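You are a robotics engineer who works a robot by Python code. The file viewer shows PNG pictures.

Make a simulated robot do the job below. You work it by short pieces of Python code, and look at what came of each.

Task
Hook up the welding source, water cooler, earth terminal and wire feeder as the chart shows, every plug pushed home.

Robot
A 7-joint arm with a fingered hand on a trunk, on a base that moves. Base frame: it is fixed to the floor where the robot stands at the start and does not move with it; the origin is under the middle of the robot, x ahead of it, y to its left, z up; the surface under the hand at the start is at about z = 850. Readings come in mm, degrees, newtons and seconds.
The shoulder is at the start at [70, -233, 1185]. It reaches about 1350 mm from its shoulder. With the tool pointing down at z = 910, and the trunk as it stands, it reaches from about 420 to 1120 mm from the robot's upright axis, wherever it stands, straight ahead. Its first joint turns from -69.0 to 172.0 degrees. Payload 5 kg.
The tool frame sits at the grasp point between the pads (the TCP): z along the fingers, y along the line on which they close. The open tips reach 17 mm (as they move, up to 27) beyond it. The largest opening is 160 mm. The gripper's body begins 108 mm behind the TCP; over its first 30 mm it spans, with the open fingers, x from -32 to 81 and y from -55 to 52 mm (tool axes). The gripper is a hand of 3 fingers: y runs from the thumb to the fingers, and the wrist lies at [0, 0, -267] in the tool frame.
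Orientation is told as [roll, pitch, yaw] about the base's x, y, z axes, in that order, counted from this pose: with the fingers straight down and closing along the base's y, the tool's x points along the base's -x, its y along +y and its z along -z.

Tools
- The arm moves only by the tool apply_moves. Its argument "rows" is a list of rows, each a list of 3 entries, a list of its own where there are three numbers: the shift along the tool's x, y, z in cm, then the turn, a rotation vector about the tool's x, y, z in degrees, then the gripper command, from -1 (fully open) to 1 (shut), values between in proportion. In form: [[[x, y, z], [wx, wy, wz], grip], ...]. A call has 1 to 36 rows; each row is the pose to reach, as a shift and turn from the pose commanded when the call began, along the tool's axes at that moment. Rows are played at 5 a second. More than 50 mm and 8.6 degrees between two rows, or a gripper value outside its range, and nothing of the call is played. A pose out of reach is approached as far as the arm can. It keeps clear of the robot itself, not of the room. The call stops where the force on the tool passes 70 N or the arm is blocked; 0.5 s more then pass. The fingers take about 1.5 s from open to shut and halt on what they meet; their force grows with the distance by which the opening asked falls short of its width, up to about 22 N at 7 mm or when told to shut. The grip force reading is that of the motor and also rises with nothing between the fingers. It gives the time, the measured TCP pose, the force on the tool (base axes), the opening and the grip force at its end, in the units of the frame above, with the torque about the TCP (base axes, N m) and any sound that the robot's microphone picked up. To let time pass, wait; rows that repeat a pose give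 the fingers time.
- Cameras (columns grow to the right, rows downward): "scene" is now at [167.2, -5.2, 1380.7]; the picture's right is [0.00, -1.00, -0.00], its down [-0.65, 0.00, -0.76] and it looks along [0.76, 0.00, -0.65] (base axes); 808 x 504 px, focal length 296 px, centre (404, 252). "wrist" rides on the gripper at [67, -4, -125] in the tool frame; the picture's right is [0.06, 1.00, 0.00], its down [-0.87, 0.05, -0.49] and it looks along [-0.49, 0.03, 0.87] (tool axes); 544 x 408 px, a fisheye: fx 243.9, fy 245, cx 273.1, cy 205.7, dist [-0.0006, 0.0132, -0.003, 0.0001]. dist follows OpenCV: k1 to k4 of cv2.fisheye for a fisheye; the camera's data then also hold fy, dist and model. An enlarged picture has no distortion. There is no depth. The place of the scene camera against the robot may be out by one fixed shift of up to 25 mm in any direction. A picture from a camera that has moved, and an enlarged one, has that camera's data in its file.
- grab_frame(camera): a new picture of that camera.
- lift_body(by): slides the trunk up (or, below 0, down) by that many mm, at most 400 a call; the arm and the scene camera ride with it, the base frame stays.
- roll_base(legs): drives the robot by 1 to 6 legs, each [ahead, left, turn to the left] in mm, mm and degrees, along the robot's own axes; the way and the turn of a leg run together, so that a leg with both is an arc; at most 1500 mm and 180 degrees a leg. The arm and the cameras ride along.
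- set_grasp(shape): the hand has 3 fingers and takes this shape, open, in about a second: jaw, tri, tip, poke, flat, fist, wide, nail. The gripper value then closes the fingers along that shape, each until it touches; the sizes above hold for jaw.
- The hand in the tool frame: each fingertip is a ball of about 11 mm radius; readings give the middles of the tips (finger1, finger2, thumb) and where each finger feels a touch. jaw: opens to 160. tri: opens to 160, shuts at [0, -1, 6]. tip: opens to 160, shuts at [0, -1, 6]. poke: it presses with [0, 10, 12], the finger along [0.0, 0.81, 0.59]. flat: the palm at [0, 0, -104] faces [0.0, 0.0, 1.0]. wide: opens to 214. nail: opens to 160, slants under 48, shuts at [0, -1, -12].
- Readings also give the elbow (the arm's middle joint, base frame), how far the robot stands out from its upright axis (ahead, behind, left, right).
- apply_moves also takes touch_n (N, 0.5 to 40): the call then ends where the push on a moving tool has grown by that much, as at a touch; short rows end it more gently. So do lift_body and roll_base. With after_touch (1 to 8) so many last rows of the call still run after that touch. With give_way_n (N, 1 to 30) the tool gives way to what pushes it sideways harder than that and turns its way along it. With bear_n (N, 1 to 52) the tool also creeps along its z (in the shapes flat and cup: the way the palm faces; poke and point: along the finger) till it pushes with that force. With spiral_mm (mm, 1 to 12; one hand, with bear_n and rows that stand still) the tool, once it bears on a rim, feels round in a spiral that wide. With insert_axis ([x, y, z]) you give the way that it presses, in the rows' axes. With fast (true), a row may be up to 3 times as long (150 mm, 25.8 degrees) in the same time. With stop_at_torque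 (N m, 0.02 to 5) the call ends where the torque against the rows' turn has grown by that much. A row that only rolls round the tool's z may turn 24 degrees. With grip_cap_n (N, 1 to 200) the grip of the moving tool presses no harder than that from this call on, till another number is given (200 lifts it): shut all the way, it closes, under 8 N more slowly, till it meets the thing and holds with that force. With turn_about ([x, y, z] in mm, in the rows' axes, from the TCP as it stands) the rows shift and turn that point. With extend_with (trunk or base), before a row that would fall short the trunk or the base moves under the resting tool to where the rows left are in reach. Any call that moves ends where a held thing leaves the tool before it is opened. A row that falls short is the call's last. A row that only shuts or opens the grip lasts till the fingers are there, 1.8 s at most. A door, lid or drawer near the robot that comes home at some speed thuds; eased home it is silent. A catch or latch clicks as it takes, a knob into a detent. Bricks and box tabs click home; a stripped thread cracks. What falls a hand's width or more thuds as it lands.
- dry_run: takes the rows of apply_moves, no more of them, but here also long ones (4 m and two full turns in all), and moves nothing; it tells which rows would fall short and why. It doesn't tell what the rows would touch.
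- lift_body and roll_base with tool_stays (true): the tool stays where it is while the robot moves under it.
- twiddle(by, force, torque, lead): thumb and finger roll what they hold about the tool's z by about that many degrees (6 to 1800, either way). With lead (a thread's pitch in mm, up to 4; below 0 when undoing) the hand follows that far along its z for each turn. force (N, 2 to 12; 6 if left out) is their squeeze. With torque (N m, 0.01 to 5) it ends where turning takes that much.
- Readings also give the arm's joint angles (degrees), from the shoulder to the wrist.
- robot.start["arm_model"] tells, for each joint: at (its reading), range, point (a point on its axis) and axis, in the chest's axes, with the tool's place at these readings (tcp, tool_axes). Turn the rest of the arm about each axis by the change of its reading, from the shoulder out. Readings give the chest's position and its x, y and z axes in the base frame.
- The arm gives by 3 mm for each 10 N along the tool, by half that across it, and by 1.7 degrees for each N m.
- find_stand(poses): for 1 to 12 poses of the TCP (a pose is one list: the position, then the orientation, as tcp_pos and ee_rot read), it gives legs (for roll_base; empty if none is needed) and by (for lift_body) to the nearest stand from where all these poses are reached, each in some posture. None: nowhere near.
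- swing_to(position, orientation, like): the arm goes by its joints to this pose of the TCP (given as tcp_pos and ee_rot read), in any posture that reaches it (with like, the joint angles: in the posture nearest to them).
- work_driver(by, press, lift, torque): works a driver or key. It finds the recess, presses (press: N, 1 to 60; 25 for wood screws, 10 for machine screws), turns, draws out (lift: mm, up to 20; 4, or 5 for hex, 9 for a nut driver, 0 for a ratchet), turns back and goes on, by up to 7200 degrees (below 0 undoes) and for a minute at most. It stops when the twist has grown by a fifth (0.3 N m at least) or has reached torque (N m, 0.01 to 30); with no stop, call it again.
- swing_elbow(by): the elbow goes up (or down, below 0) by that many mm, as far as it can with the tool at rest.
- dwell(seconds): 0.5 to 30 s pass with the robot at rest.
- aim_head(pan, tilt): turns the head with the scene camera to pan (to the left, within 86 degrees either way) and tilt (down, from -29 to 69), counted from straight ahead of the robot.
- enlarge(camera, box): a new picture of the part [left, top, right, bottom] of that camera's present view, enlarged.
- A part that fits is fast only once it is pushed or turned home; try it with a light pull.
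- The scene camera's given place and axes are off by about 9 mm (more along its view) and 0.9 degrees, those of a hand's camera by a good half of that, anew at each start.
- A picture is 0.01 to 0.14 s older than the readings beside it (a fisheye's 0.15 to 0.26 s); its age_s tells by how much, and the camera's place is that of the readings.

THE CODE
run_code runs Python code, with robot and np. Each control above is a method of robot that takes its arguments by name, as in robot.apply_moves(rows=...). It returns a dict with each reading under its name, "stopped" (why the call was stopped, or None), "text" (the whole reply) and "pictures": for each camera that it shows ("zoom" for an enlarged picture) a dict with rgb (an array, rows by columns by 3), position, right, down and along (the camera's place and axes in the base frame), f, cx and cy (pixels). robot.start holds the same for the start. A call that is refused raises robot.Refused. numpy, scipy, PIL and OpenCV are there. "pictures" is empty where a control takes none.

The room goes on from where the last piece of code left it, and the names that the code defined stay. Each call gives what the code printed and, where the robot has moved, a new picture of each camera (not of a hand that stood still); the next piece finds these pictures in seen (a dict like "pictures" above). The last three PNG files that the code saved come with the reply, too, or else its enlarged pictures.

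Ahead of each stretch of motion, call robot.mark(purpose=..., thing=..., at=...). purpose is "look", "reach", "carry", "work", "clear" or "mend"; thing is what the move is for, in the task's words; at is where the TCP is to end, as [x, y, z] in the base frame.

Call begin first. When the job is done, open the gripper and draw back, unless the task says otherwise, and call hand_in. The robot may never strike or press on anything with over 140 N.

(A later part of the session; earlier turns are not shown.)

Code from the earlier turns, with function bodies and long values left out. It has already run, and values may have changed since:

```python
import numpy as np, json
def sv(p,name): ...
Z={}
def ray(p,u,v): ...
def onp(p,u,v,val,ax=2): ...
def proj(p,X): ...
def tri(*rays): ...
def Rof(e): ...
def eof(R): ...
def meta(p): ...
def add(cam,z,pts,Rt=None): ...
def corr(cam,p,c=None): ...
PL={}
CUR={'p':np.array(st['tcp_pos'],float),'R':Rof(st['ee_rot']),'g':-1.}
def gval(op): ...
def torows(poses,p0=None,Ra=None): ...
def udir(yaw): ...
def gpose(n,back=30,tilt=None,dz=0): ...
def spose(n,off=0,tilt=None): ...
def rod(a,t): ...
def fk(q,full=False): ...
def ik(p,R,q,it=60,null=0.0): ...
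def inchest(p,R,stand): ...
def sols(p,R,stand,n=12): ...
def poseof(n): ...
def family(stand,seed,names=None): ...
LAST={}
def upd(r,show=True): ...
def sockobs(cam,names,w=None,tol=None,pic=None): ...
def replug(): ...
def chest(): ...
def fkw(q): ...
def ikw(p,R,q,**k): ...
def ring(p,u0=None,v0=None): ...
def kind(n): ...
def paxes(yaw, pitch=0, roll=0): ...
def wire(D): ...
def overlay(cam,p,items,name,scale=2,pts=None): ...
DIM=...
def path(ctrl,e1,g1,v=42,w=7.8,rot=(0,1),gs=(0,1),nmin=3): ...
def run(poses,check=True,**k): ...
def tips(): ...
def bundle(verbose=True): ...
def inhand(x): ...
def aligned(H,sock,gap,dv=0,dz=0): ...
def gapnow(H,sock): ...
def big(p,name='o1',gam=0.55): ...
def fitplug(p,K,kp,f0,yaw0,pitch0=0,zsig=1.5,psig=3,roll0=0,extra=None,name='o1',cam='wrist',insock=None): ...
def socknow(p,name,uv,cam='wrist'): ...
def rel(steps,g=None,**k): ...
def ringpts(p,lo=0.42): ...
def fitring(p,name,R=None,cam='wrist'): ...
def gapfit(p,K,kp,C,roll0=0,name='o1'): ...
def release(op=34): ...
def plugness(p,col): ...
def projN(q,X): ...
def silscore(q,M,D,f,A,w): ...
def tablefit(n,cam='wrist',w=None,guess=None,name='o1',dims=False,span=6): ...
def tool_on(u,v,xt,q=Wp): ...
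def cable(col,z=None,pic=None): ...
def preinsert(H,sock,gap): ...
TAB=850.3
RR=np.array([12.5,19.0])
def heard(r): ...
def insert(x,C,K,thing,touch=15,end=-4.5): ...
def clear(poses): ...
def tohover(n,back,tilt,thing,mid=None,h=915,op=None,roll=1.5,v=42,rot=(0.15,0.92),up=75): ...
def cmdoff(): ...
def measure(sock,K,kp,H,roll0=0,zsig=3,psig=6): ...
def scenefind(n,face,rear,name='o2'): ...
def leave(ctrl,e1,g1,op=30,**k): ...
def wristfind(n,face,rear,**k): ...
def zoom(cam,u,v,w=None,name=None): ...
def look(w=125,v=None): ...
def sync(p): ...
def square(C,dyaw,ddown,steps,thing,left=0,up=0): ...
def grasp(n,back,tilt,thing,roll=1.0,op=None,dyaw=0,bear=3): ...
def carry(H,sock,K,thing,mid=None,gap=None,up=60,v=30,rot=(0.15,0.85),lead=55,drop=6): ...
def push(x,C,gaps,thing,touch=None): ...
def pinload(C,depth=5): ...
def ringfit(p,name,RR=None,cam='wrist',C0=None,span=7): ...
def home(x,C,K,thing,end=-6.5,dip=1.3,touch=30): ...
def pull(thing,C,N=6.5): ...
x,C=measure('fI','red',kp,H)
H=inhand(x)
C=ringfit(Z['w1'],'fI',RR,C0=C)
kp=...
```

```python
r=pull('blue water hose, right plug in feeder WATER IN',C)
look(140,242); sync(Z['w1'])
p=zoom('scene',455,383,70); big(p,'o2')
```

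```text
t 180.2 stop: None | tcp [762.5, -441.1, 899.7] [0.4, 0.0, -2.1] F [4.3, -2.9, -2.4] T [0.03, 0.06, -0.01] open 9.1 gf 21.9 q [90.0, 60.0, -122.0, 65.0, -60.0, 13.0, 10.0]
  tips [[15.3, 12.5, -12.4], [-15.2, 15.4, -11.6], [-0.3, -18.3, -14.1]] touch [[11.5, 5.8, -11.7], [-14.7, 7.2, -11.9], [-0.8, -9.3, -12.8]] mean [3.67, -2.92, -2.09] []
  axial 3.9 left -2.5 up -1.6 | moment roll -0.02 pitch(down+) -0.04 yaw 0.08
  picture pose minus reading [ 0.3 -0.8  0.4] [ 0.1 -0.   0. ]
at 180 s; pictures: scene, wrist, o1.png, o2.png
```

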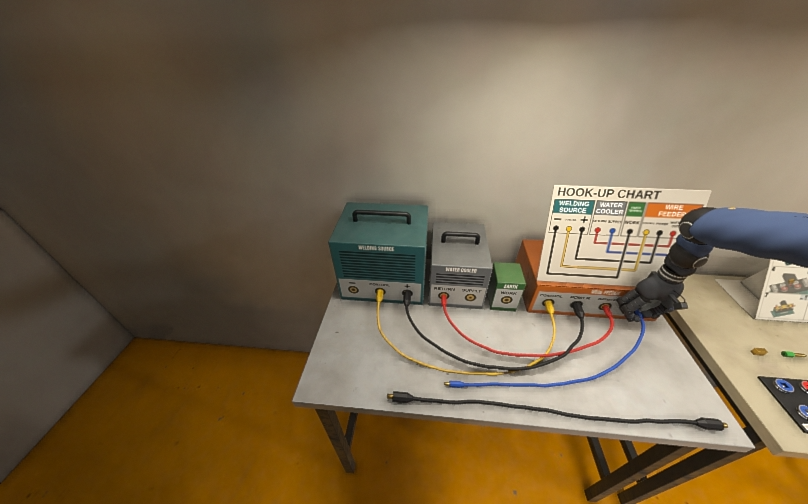

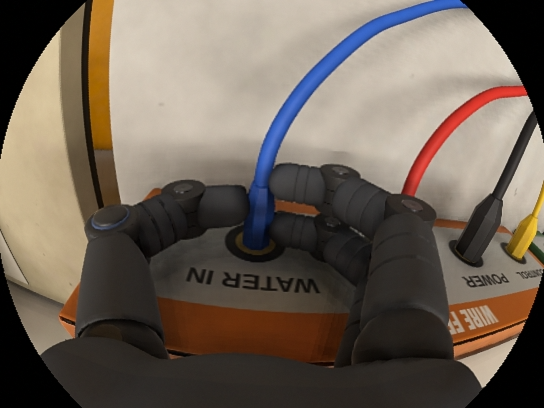

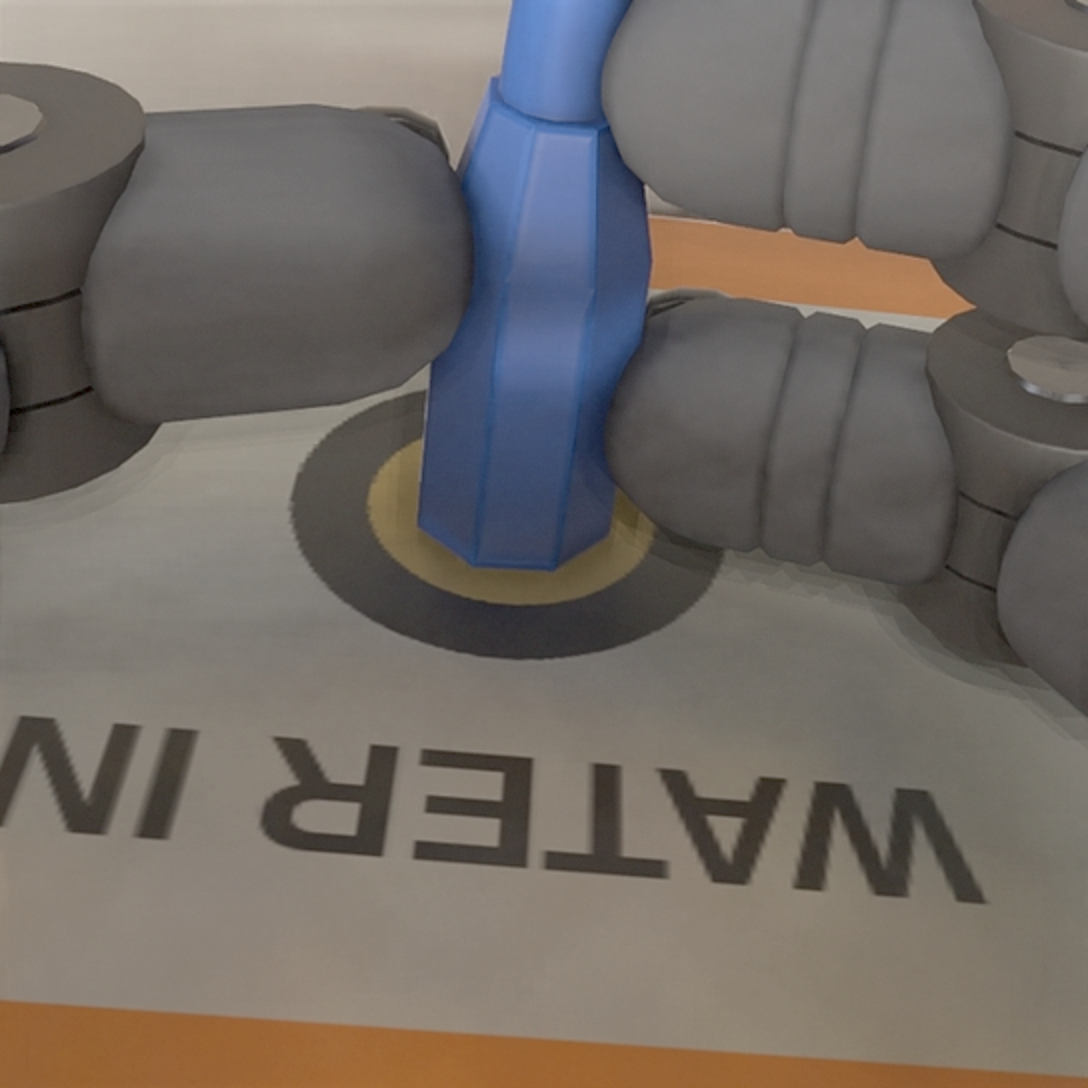

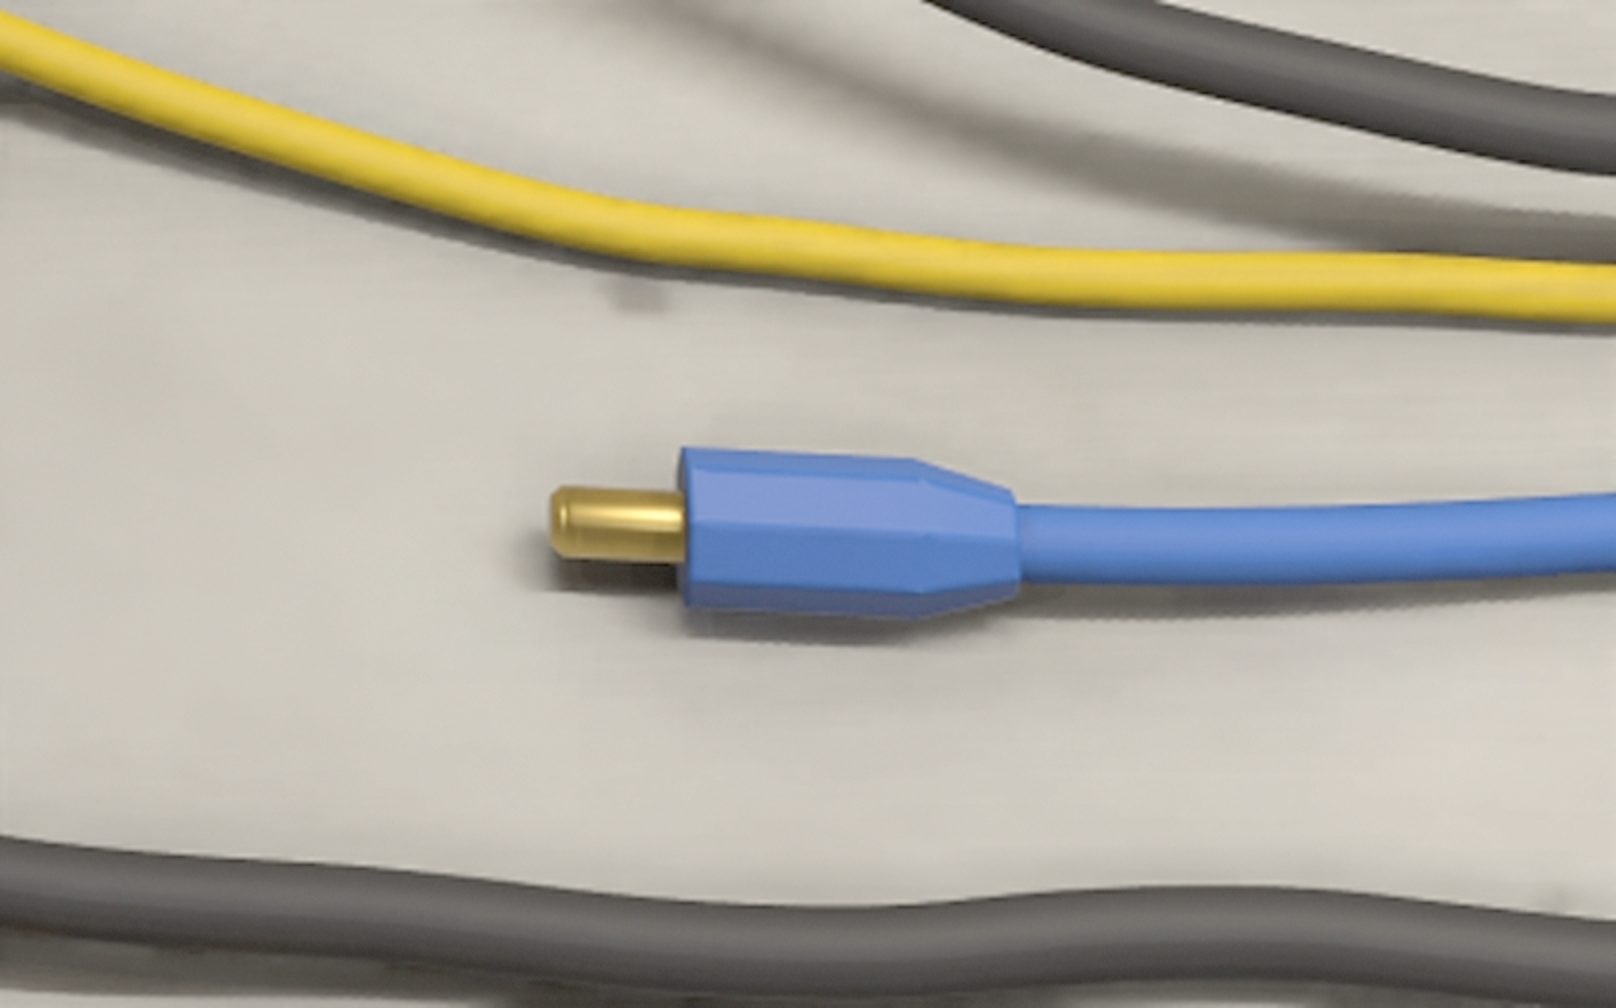

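```python
scenefind('bluL',(449.7,384.0),(464.1,384.7),name=None)
S=corr('scene',robot.grab_frame(camera='scene')['pictures']['scene'])
def zp(u,v): return (420+u/1616*70,383-21.83+v/1008*43.66)
f,yaw=PL['bluL']
for nm,uv,z in [('yel',(700,235),4),('yel',(1000,275),4),('yel',(1200,285),4),('b2',(700,950),6),('b2',(1000,945),6),('b2',(1200,930),6)]:
    X=onp(S,*zp(*uv),TAB+z); print(nm,X.round(),'along %.0f side %.0f'%((X-f)@udir(yaw),(X-f)@udir(yaw+90)))
p=zoom('wrist',505,235,70); big(p,'o1')
```

```text
bluL scene face [568.8 174.4 858.6] yaw 86.7 moved [ 0.2 -0.3  0. ] score 0.55
room to the fronts 278.5008483581735
yel [608. 168. 854.] along -4 side -40
yel [603. 131. 854.] along -42 side -36
yel [601. 106. 854.] along -67 side -36
b2 [520. 179. 856.] along 1 side 49
b2 [520. 144. 856.] along -33 side 47
b2 [522. 120. 856.] along -57 side 44
at 180 s; pictures: o1.png
```

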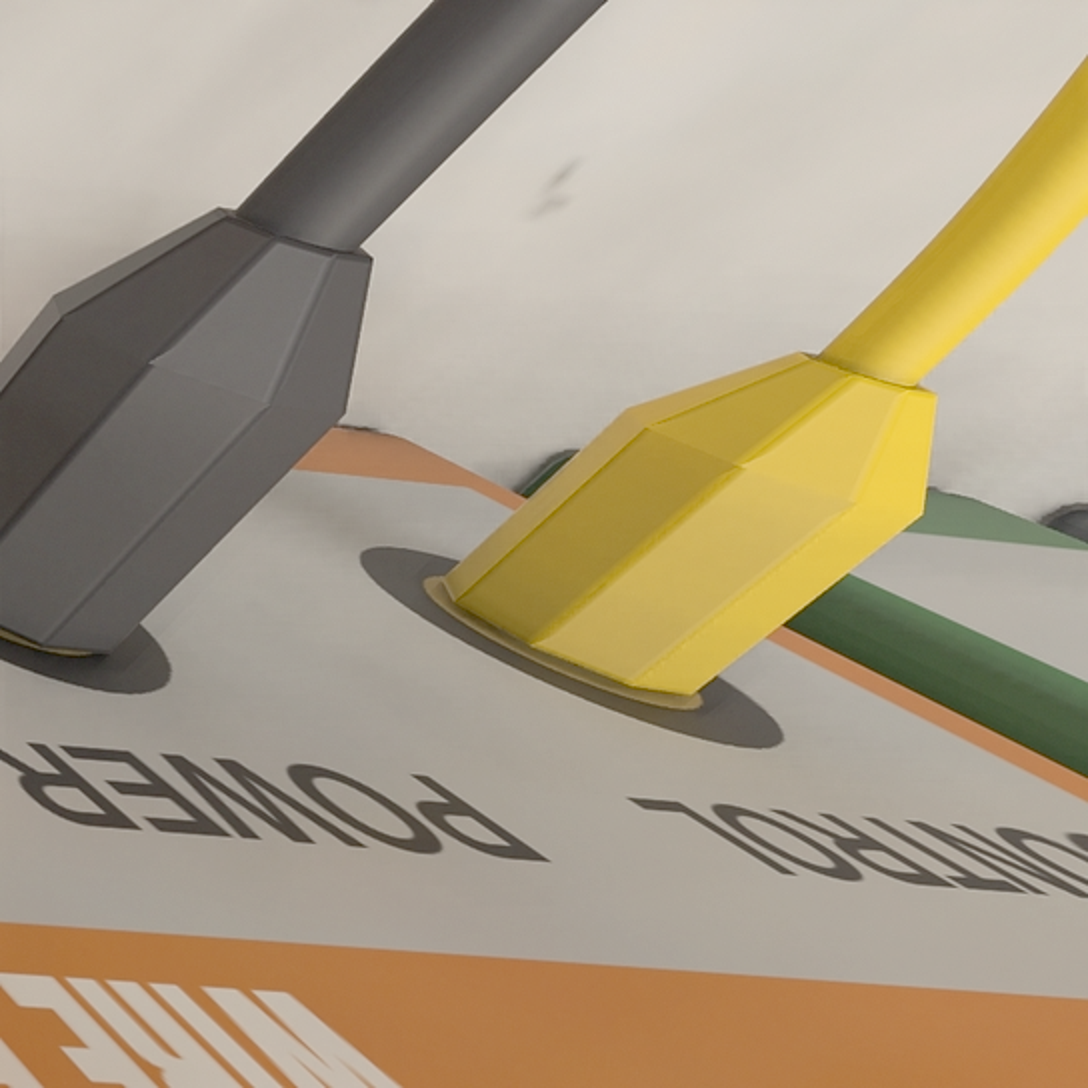

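```python
print(DIM, RR)
py=p
Cy=ringfit(py,'fC',RR)
kpy={(0,4):(456,599),(0,3):(531,645),(0,2):(627,684),(0,1):(693,694),(1,4):(651,427),(1,3):(741,466),(1,2):(851,504),(1,1):(923,512)}
for sh in (0,):
    g=gapfit(py,'yel',kpy,Cy,0)
```

```text
{'red': {'r': 8.3, 'L': 40, 'Lp': 28, 'rc': 5.5, 'pin': 16, 'rp': 4}, 'yel': {'r': 10.5, 'L': 45, 'Lp': 31.5, 'rc': 4.3, 'pin': 12, 'rp': 8}, 'blk': {'r': 12.4, 'L': 54.5, 'Lp': 38.2, 'rc': 6, 'pin': 16, 'rp': 6.4}} [12.5 19. ]
fC ring [ 816.8 -176.6  910.3] n 43 75 vs map (ahead,left,up) [ 2.7 -1.  -0.2]
gap 1.0 yaw -6.5 pitch 0.6 roll 4.1 cost 4.6
at 180 s; pictures: o1.png
```

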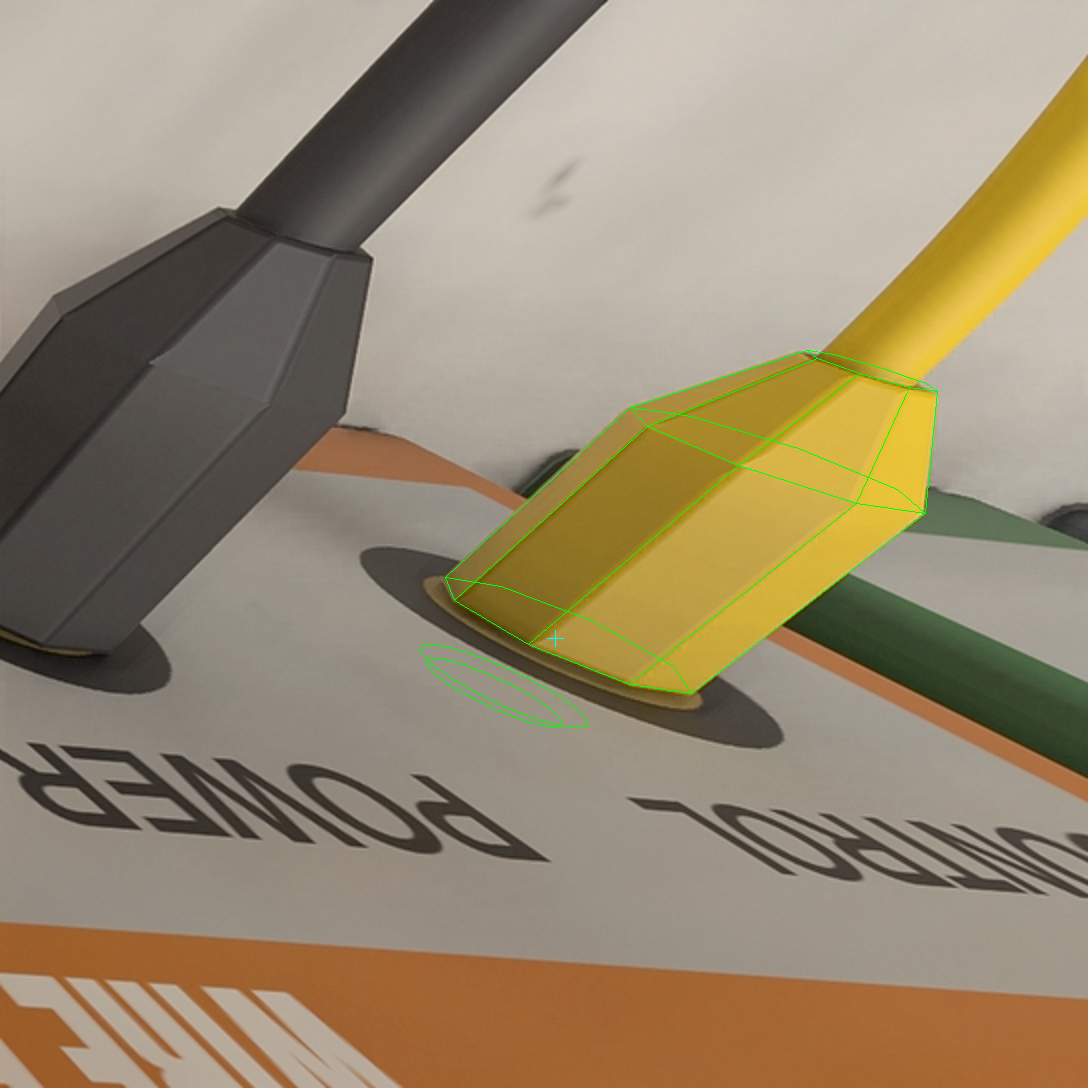

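```python
r=tohover('bluL',27.5,3,'blue water hose, left plug',roll=1,h=896,up=90,op=30,mid=[[640,-330,1010],[580,-50,1000]])
if r: tablefit('bluL',w=135)
```

```text
23 clear 49.7 z [898, 898, 898, 906, 928, 953, 968, 978, 985, 989, 992, 993, 994, 993, 992, 989, 985, 979, 969, 954, 928, 903, 894]
t 185.8 stop: None | tcp [567.9, 147.7, 900.2] [1.4, -3.3, 86.7] F [0.1, -0.3, -0.5] T [-0.02, 0.01, -0.03] open 31.6 gf 0.1 q [89.0, 40.0, -120.0, 120.0, -60.0, -14.0, -11.0]
bluL wrist face [569.2 173.5 858.6] yaw 86.5 moved [ 0.4 -0.9  0. ] score 0.83
at 186 s; pictures: scene, wrist, o1.png
```

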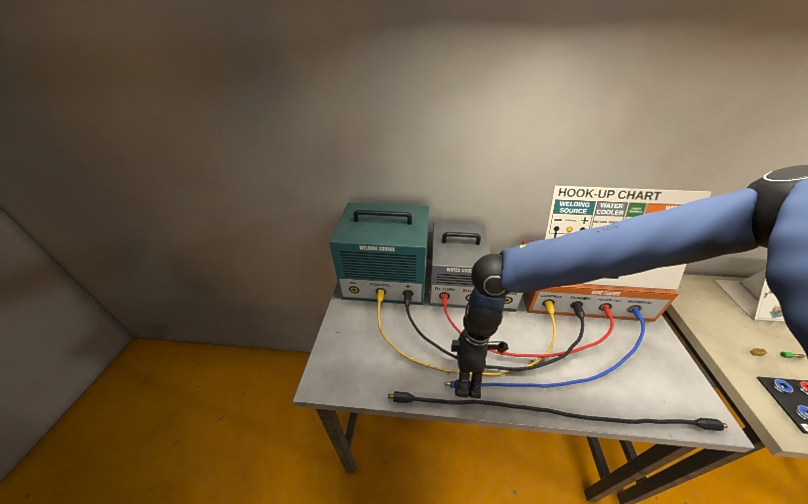

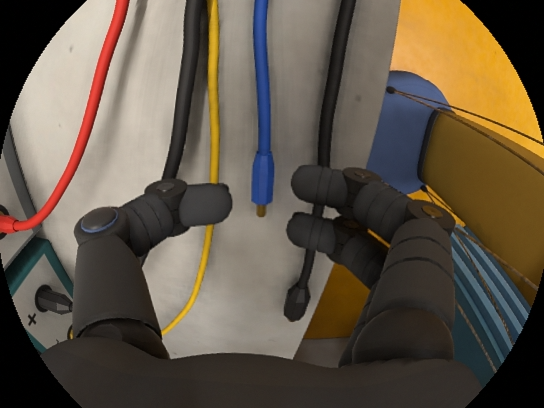

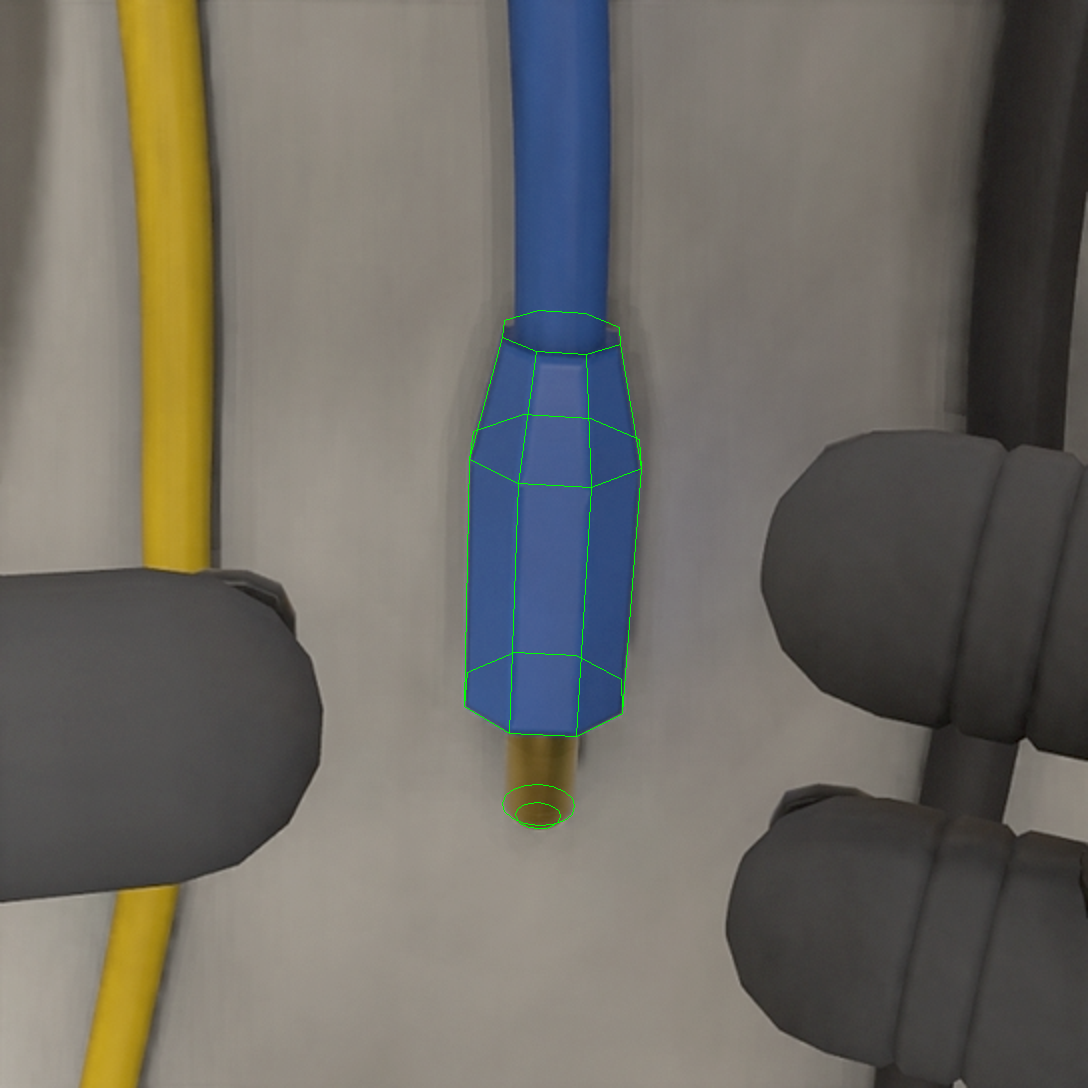

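```python
r=grasp('bluL',27,3,'blue water hose, left plug',roll=1.0,op=23.5,dyaw=1.5)
```

```text
picture pose minus reading [ 1.3 -0.7 -2.4] [-0.   0.1  0.1]
t 187.3 stop: None | tcp [565.3, 146.6, 851.9] [0.8, -2.8, 87.6] F [0.6, 1.3, 2.5] T [-0.08, 0.05, 0.0] open 22.6 gf 0.0 q [85.0, 38.0, -122.0, 117.0, -57.0, -17.0, -14.0]
bluL wrist face [567.9 173.9 858.6] yaw 86.2 moved [-1.3  0.3  0. ] score 0.76
  picture pose minus reading [0.2 0.1 0.1] [-0.   0.   0.1]
  left to shift: ahead 0.2 side 0.2
t 189.6 stop: None | tcp [566.0, 145.1, 851.8] [1.1, -2.8, 87.5] F [-1.9, 0.2, 3.7] T [-0.06, 0.09, 0.0] open 8.9 gf 4.5 q [85.0, 39.0, -122.0, 117.0, -57.0, -17.0, -14.0]
  tips [[15.3, 11.0, -12.2], [-14.7, 16.1, -11.9], [0.2, -17.8, -14.3]] touch [[9.4, 3.0, -5.4], [-15.1, 8.2, -6.9], [-1.4, -9.3, -9.1]]
  picture pose minus reading [-0.6 -0.3  2.2] [-0.1  0.2  0.1]
at 190 s; pictures: scene, wrist, o1.png
```

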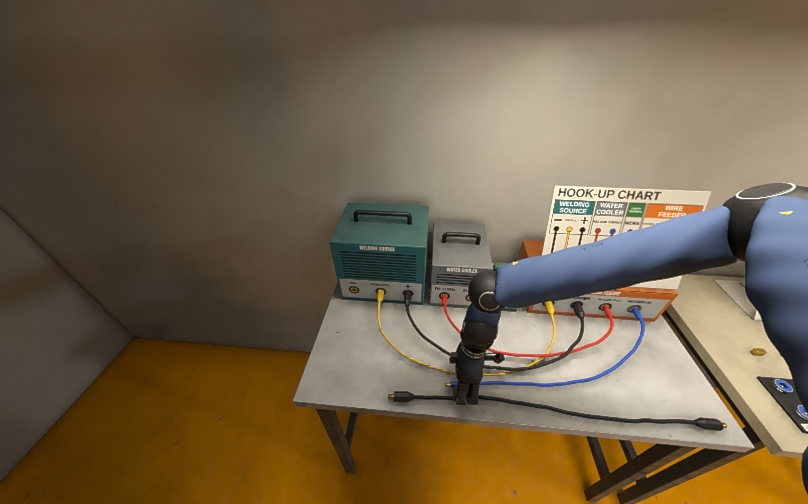

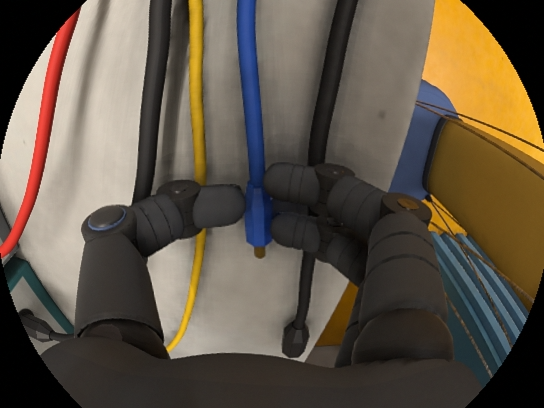

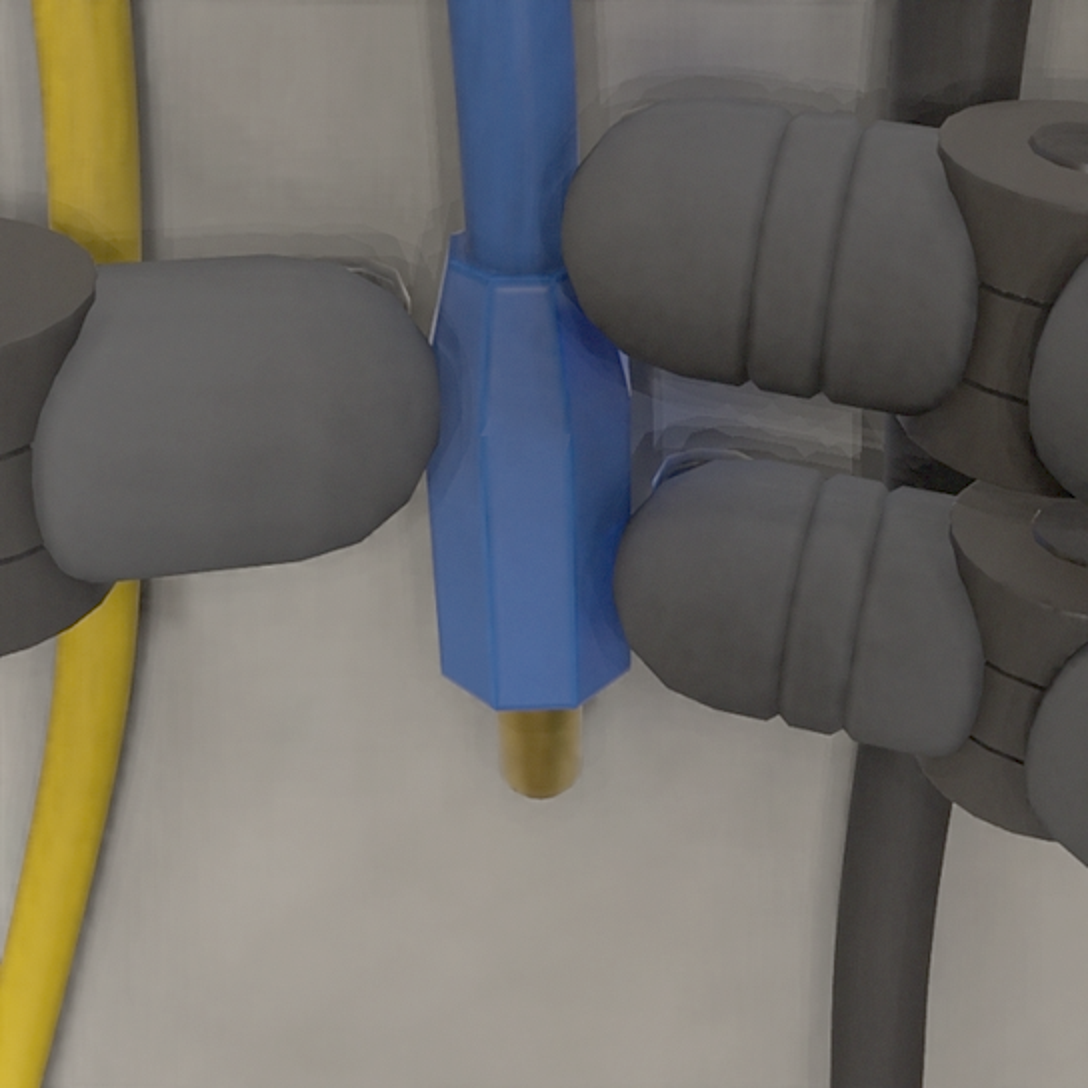

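```python
r=robot.grab_frame(camera='wrist'); print(r['text'][:600])
look(140,222); sync(Z['w1'])
```

```text
taken
  picture pose minus reading [0. 0. 0.] [0. 0. 0.]
at 190 s; pictures: o1.png
```

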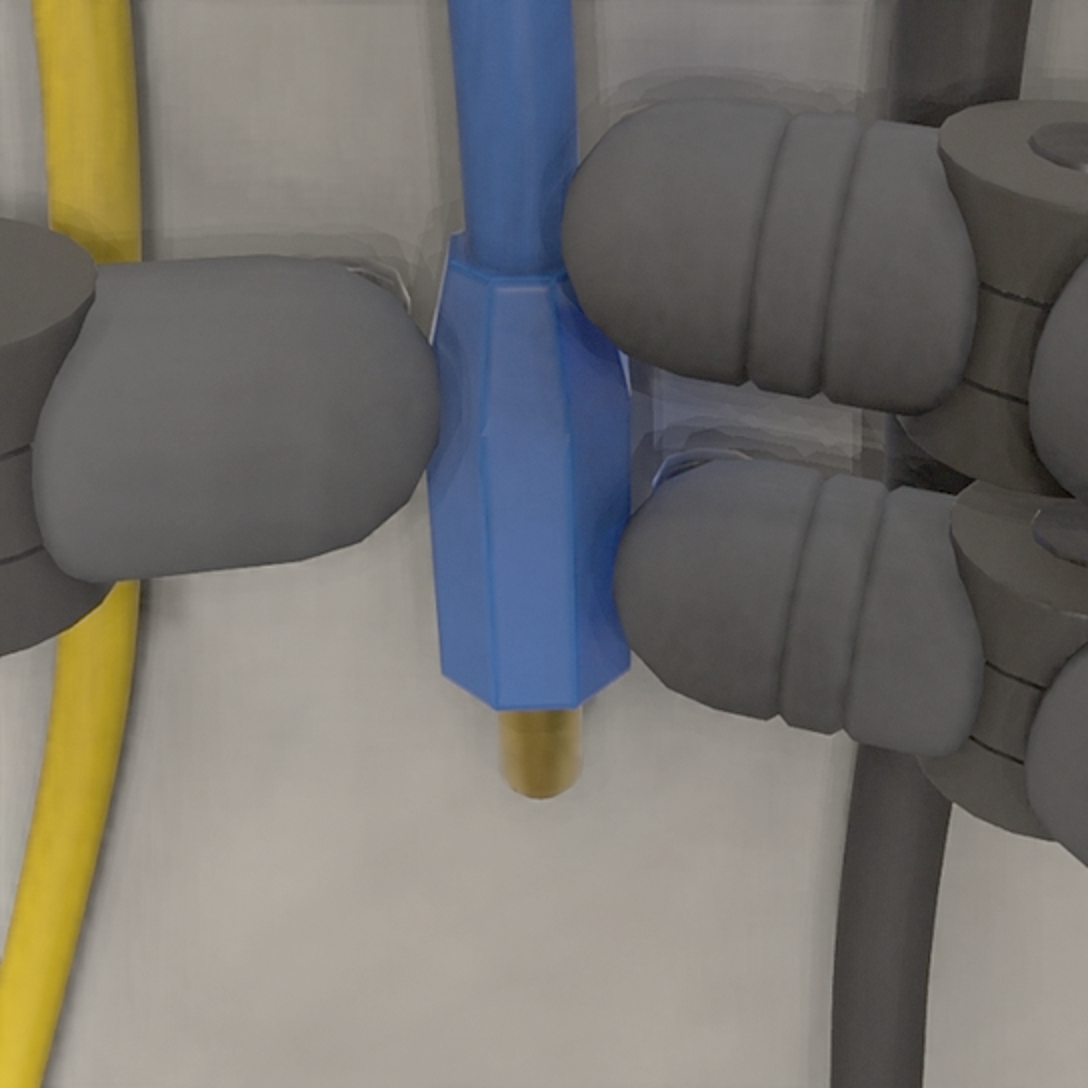

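```python
kp={(0,3):(442,673),(0,2):(498,709),(0,1):(578,708),(0,0):(630,668),(1,2):(484,434),(1,1):(571,434),(2,2):(490,277),(2,1):(553,277),'tip':(540,798)}
x=fitplug(Z['w1'],'red',kp,PL['bluL'][0],PL['bluL'][1],zsig=2,psig=2,name=None); H=inhand(x); print(H, CUR['p'])
print(LAST['text'][:700])
q=corr('wrist',Z['w1'])
for nm,uv,z in [('yel',(95,220),4),('yel',(95,640),4),('b2',(955,60),6),('b2',(900,800),6)]:
    X=onp(q,uv[0]/2,uv[1]/2,TAB+z); print(nm,(CUR['R'].T@(X-CUR['p'])).round(1))
```

```text
fit face [566.1 173.9 858.8] yaw,pitch,roll [90.9  0.1 -1.9] cost 0.7
(array([-29.3,   0.6,  -3.5]), array([-1. ,  0.1,  0. ])) [565.4 144.8 854. ]
clock: 189.6
tcp_pos: [566.0, 145.1, 851.8]
ee_rot: [1.1, -2.8, 87.5]
ft_force: [-1.9, 0.2, 3.7]
mean force: [-1.4, -0.45, 3.54]
wrist_torque: [-0.06, 0.09, 0.0]
opening: 8.9
gripper_force: 4.5
shape: nail
fingertips: [[15.3, 11.0, -12.2], [-14.7, 16.1, -11.9], [0.2, -17.8, -14.3]]
touch: [[9.4, 3.0, -5.4], [-15.1, 8.2, -6.9], [-1.4, -9.3, -9.1]]
joint angles: [85.2, 38.6, -121.8, 117.0, -57.3, -17.1, -13.6]
elbow: [526.8, -236.0, 1427.1]
joints allow a turn about the tool's z of: [190.0, -160.0]
trunk travel left (down, up): [-875.0, 65.0]
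robot x, y, heading: [-0.4, 318.7, 0.2]
stands out: [670.0, 280.0, 280.0, 659.0]
chest position: [4.3, 314.0, 1485.3]
chest axes: [[1.0, 0.0041, -0.004],
yel [  9.1 -35.8  -1.4]
yel [-34.1 -40.1   0.5]
b2 [26.7 30.2 -3. ]
b2 [-49.1  36.8   0.5]
at 190 s; pictures: none, as the robot has not moved
```

```python
s=udir(177.5); zz=np.array([0,0,1.])
robot.mark(purpose='mend',thing='blue water hose, left plug: make room beside it for a deeper pinch',at=(CUR['p']+11*s).tolist())
r=rel([6*s,16*s,25*s,26*s+3*zz,19*s+5*zz,12*s+4*zz,11*s+2*zz,11*s+1*zz],[1,1,1,1,1,1,gval(22),gval(22)])
look(140,222); sync(Z['w1'])
q=corr('wrist',Z['w1'])
```

```text
t 191.7 stop: None | tcp [555.0, 147.5, 852.7] [1.0, -2.8, 87.6] F [-0.5, 0.2, -1.2] T [0.01, -0.03, 0.03] open 21.0 gf 0.1 q [85.0, 39.0, -122.0, 118.0, -58.0, -18.0, -13.0]
  tips [[14.6, 21.7, -12.6], [-15.2, 21.1, -12.1], [0.0, -22.9, -13.1]] touch None mean None []
  picture pose minus reading [ 0.8 -1.   1.2] [-0.2  0.   0. ]
at 192 s; pictures: scene, wrist, o1.png
```

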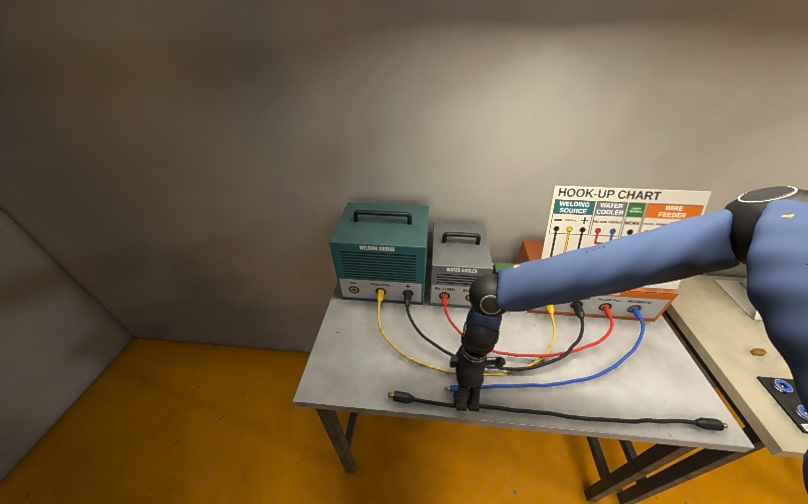

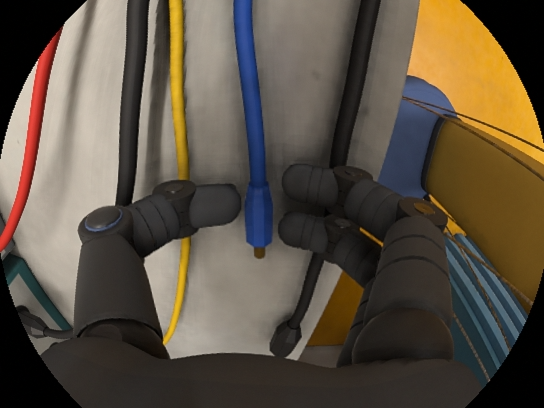

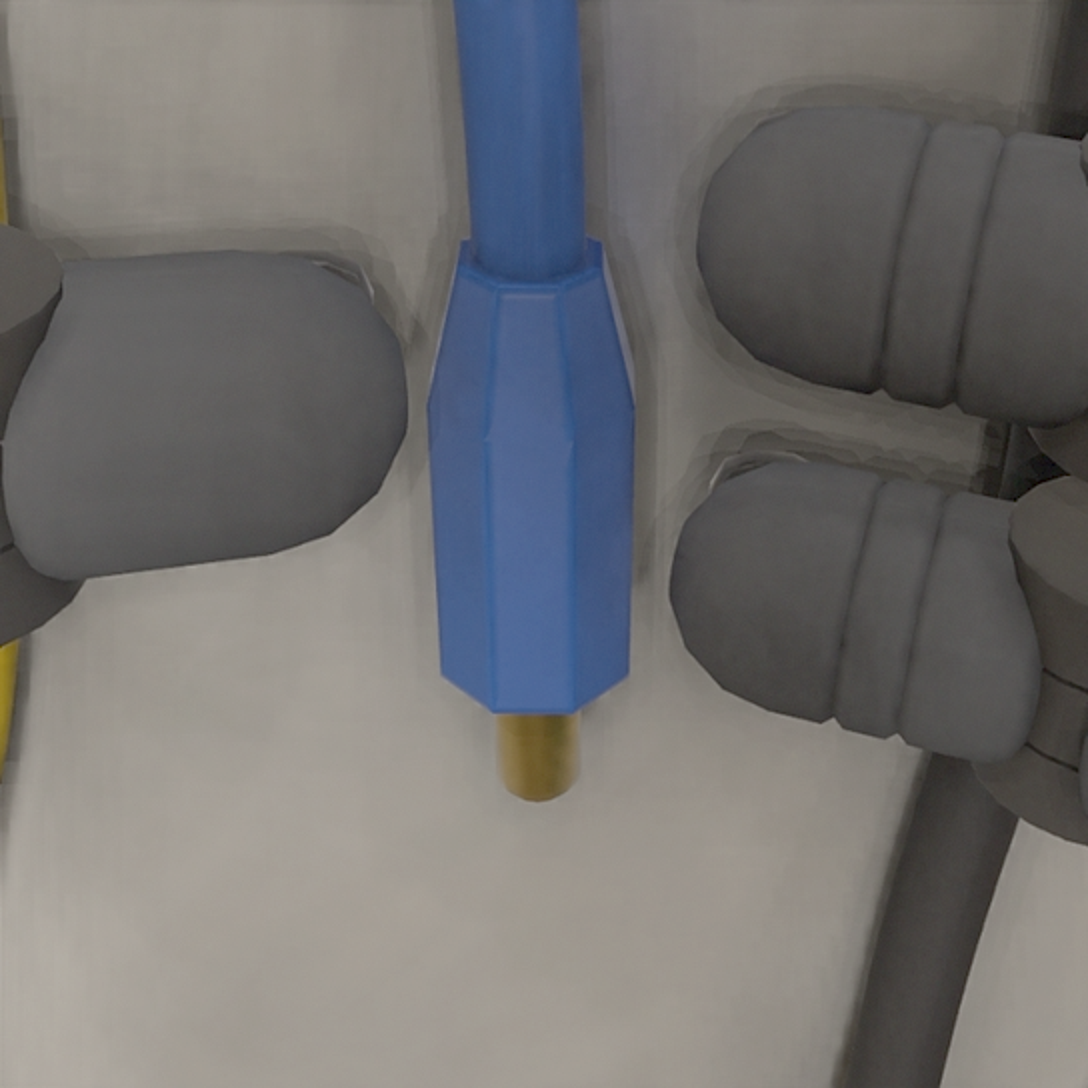

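```python
for nm,uv,z in [('yel',(-25,220),4),('b2',(1110,60),6),('b2',(970,800),6)]:
    X=onp(q,uv[0]/2,uv[1]/2,TAB+z); print(nm,(CUR['R'].T@(X-CUR['p'])).round(1))
tablefit('bluL',guess=(np.array([554,176.]),90.5),span=3,w=135,name=None); sync(Z['last']); f,yaw=PL['bluL']
a=(f-CUR['p'])@udir(yaw)-27; b=(f-20*udir(yaw)-CUR['p'])@udir(yaw+90)+0.0; print(a,b,yaw, eof(CUR['R']))
a,b=np.clip([a,b],-3,3)
sh=CUR['R'].T@(a*udir(yaw)+b*udir(yaw+90)+np.array([0,0,-2.5]))/10; rv=(CUR['R'].T@np.array([0,0,np.clip(yaw-eof(CUR['R'])[2],-4,4)])).tolist()
robot.mark(purpose='reach',thing='blue water hose, left plug',at=(CUR['p']+CUR['R']@sh*10).tolist())
r=upd(robot.apply_moves(rows=[[sh.tolist(),rv,gval(22)]]*4+[[sh.tolist(),rv,1.0]]*4,bear_n=3)); CUR['g']=1.0
print(r['fingertips'],r.get('touch'))
look(140,222); sync(Z['w1'])
```

```text
yel [  8.5 -45.2  -1.4]
b2 [27.4 41.8 -3.1]
b2 [-48.8  43.7   0.6]
bluL wrist face [556.5 176.3 858.6] yaw 90.1 moved [2.5 0.3 0. ] score 0.88
  picture pose minus reading [0. 0. 0.] [0. 0. 0.]
2.8063770610154855 -0.6864332433032065 90.08607195071157 [ 0.8 -2.8 87.6]
t 194.2 stop: None | tcp [554.5, 148.7, 852.8] [1.2, -2.8, 90.2] F [-1.7, -0.7, 2.6] T [-0.03, 0.12, -0.03] open 9.8 gf 22.0 q [85.0, 38.0, -122.0, 118.0, -58.0, -18.0, -15.0]
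[[15.2, 14.2, -12.2], [-16.1, 14.8, -12.5], [-0.4, -16.8, -14.4]] [[13.2, 4.5, -9.1], [-15.0, 8.4, -9.0], [-1.7, -9.1, -8.0]]
  picture pose minus reading [ 0.6 -0.4  0.4] [-0.1 -0.   0. ]
at 194 s; pictures: scene, wrist, o1.png
```

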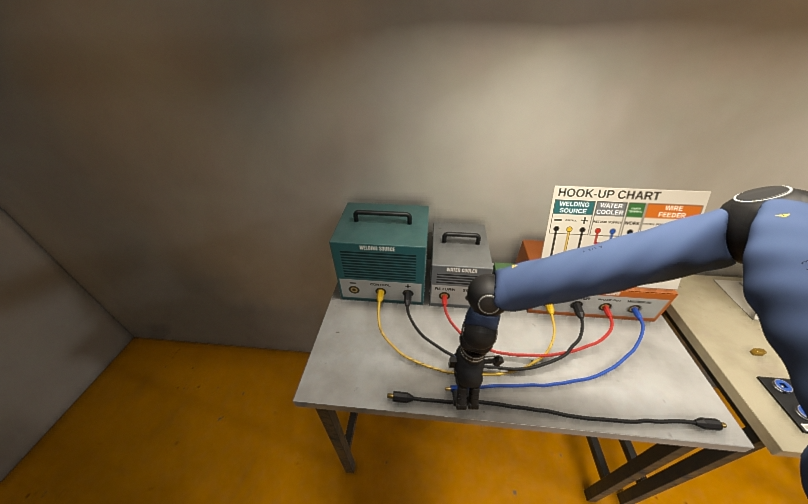

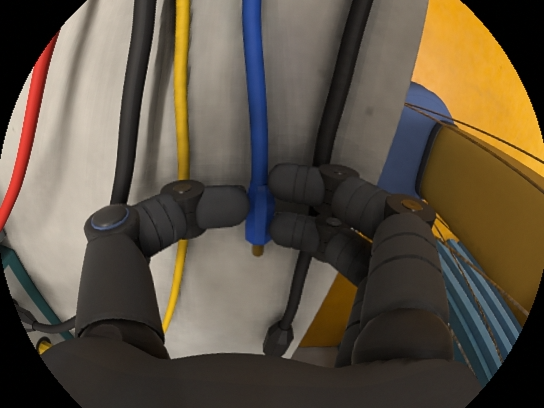

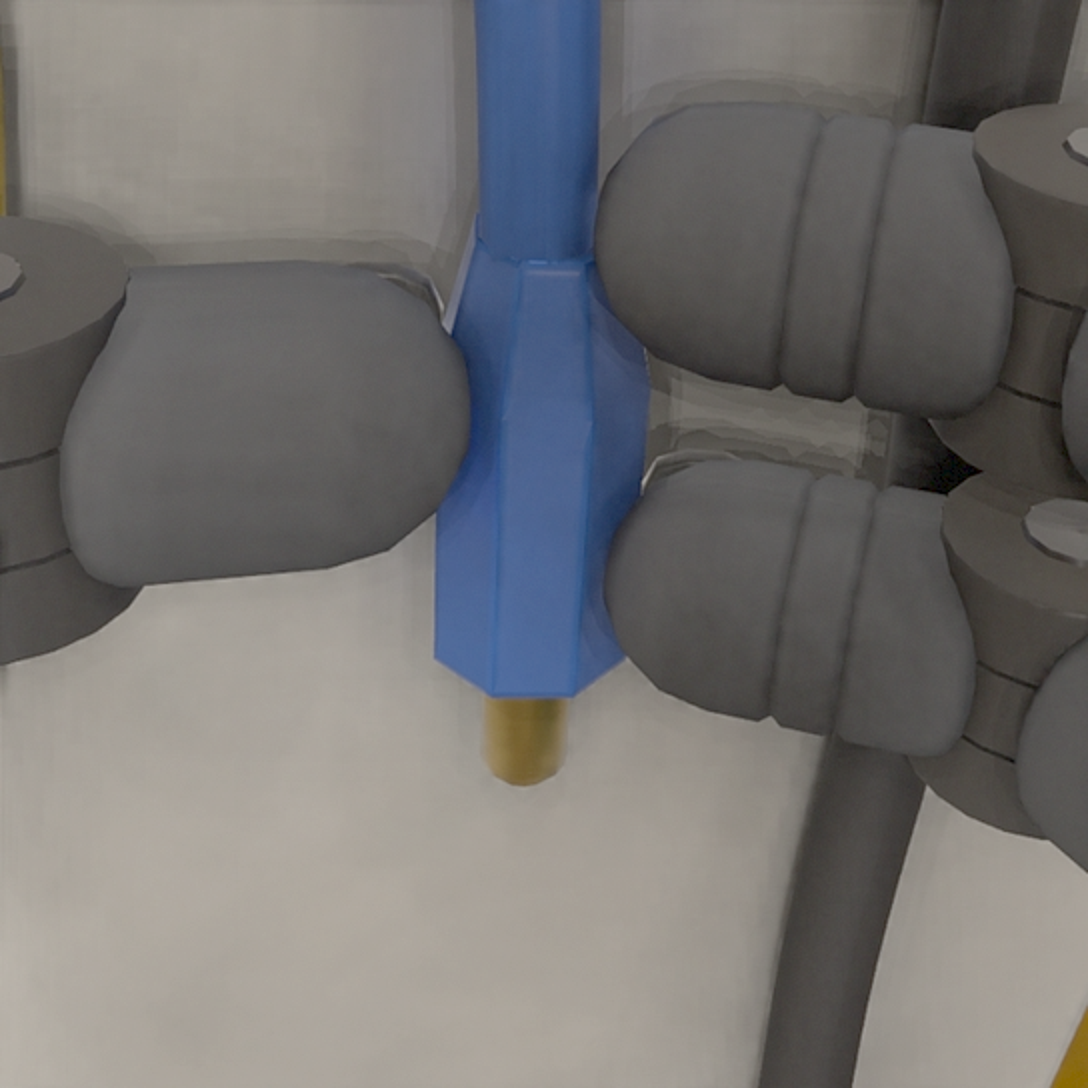

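```python
kp={(0,3):(436,659),(0,2):(494,696),(0,1):(574,695),(0,0):(627,657),(1,2):(504,420),(1,1):(591,422),(2,2):(522,261),(2,1):(586,262),'tip':(523,785)}
x=fitplug(Z['w1'],'red',kp,PL['bluL'][0],PL['bluL'][1],zsig=2,psig=2,name='o1'); H=inhand(x); print(H, CUR['p'])
```

```text
fit face [555.1 175.5 858.5] yaw,pitch,roll [89.8 -0.3 -4.2] cost 0.7
(array([-27.5,  -0. ,  -4. ]), array([-1. , -0. ,  0.1])) [555.1 148.3 853.2]
at 194 s; pictures: o1.png
```

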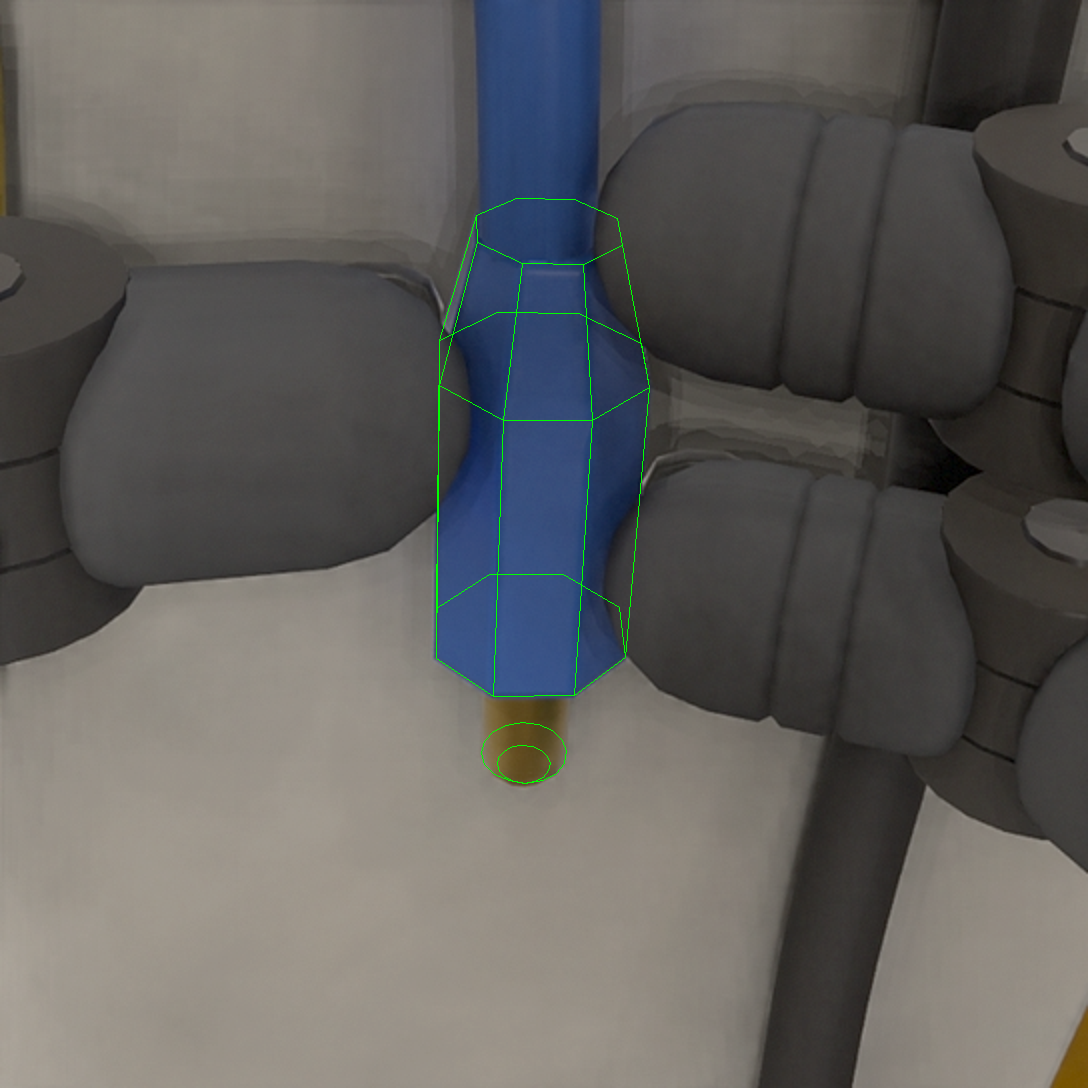

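```python
s=udir(180.0)
robot.mark(purpose='mend',thing='blue water hose, left plug: make room beside it for a deeper pinch',at=(CUR['p']-3*s).tolist())
r=rel([6*s,14*s,21*s,22*s+3*zz,14*s+7*zz,4*s+7*zz,-2*s+4*zz,-2*s+1*zz,-2*s+1*zz],[1,1,1,1,1,1,1,gval(20),gval(20)])
look(140,222); sync(Z['w1'])
q=corr('wrist',Z['w1'])
```

```text
t 196.4 stop: None | tcp [557.7, 148.6, 853.1] [1.0, -3.0, 90.2] F [0.9, 0.9, -0.1] T [0.04, 0.0, -0.03] open 18.8 gf 0.1 q [84.0, 39.0, -121.0, 118.0, -58.0, -18.0, -16.0]
  tips [[15.3, 20.8, -12.2], [-14.3, 20.4, -10.3], [0.2, -22.7, -13.3]] touch None mean None []
  picture pose minus reading [-0.1  1.1 -0.3] [ 0.   0.1 -0. ]
at 196 s; pictures: scene, wrist, o1.png
```

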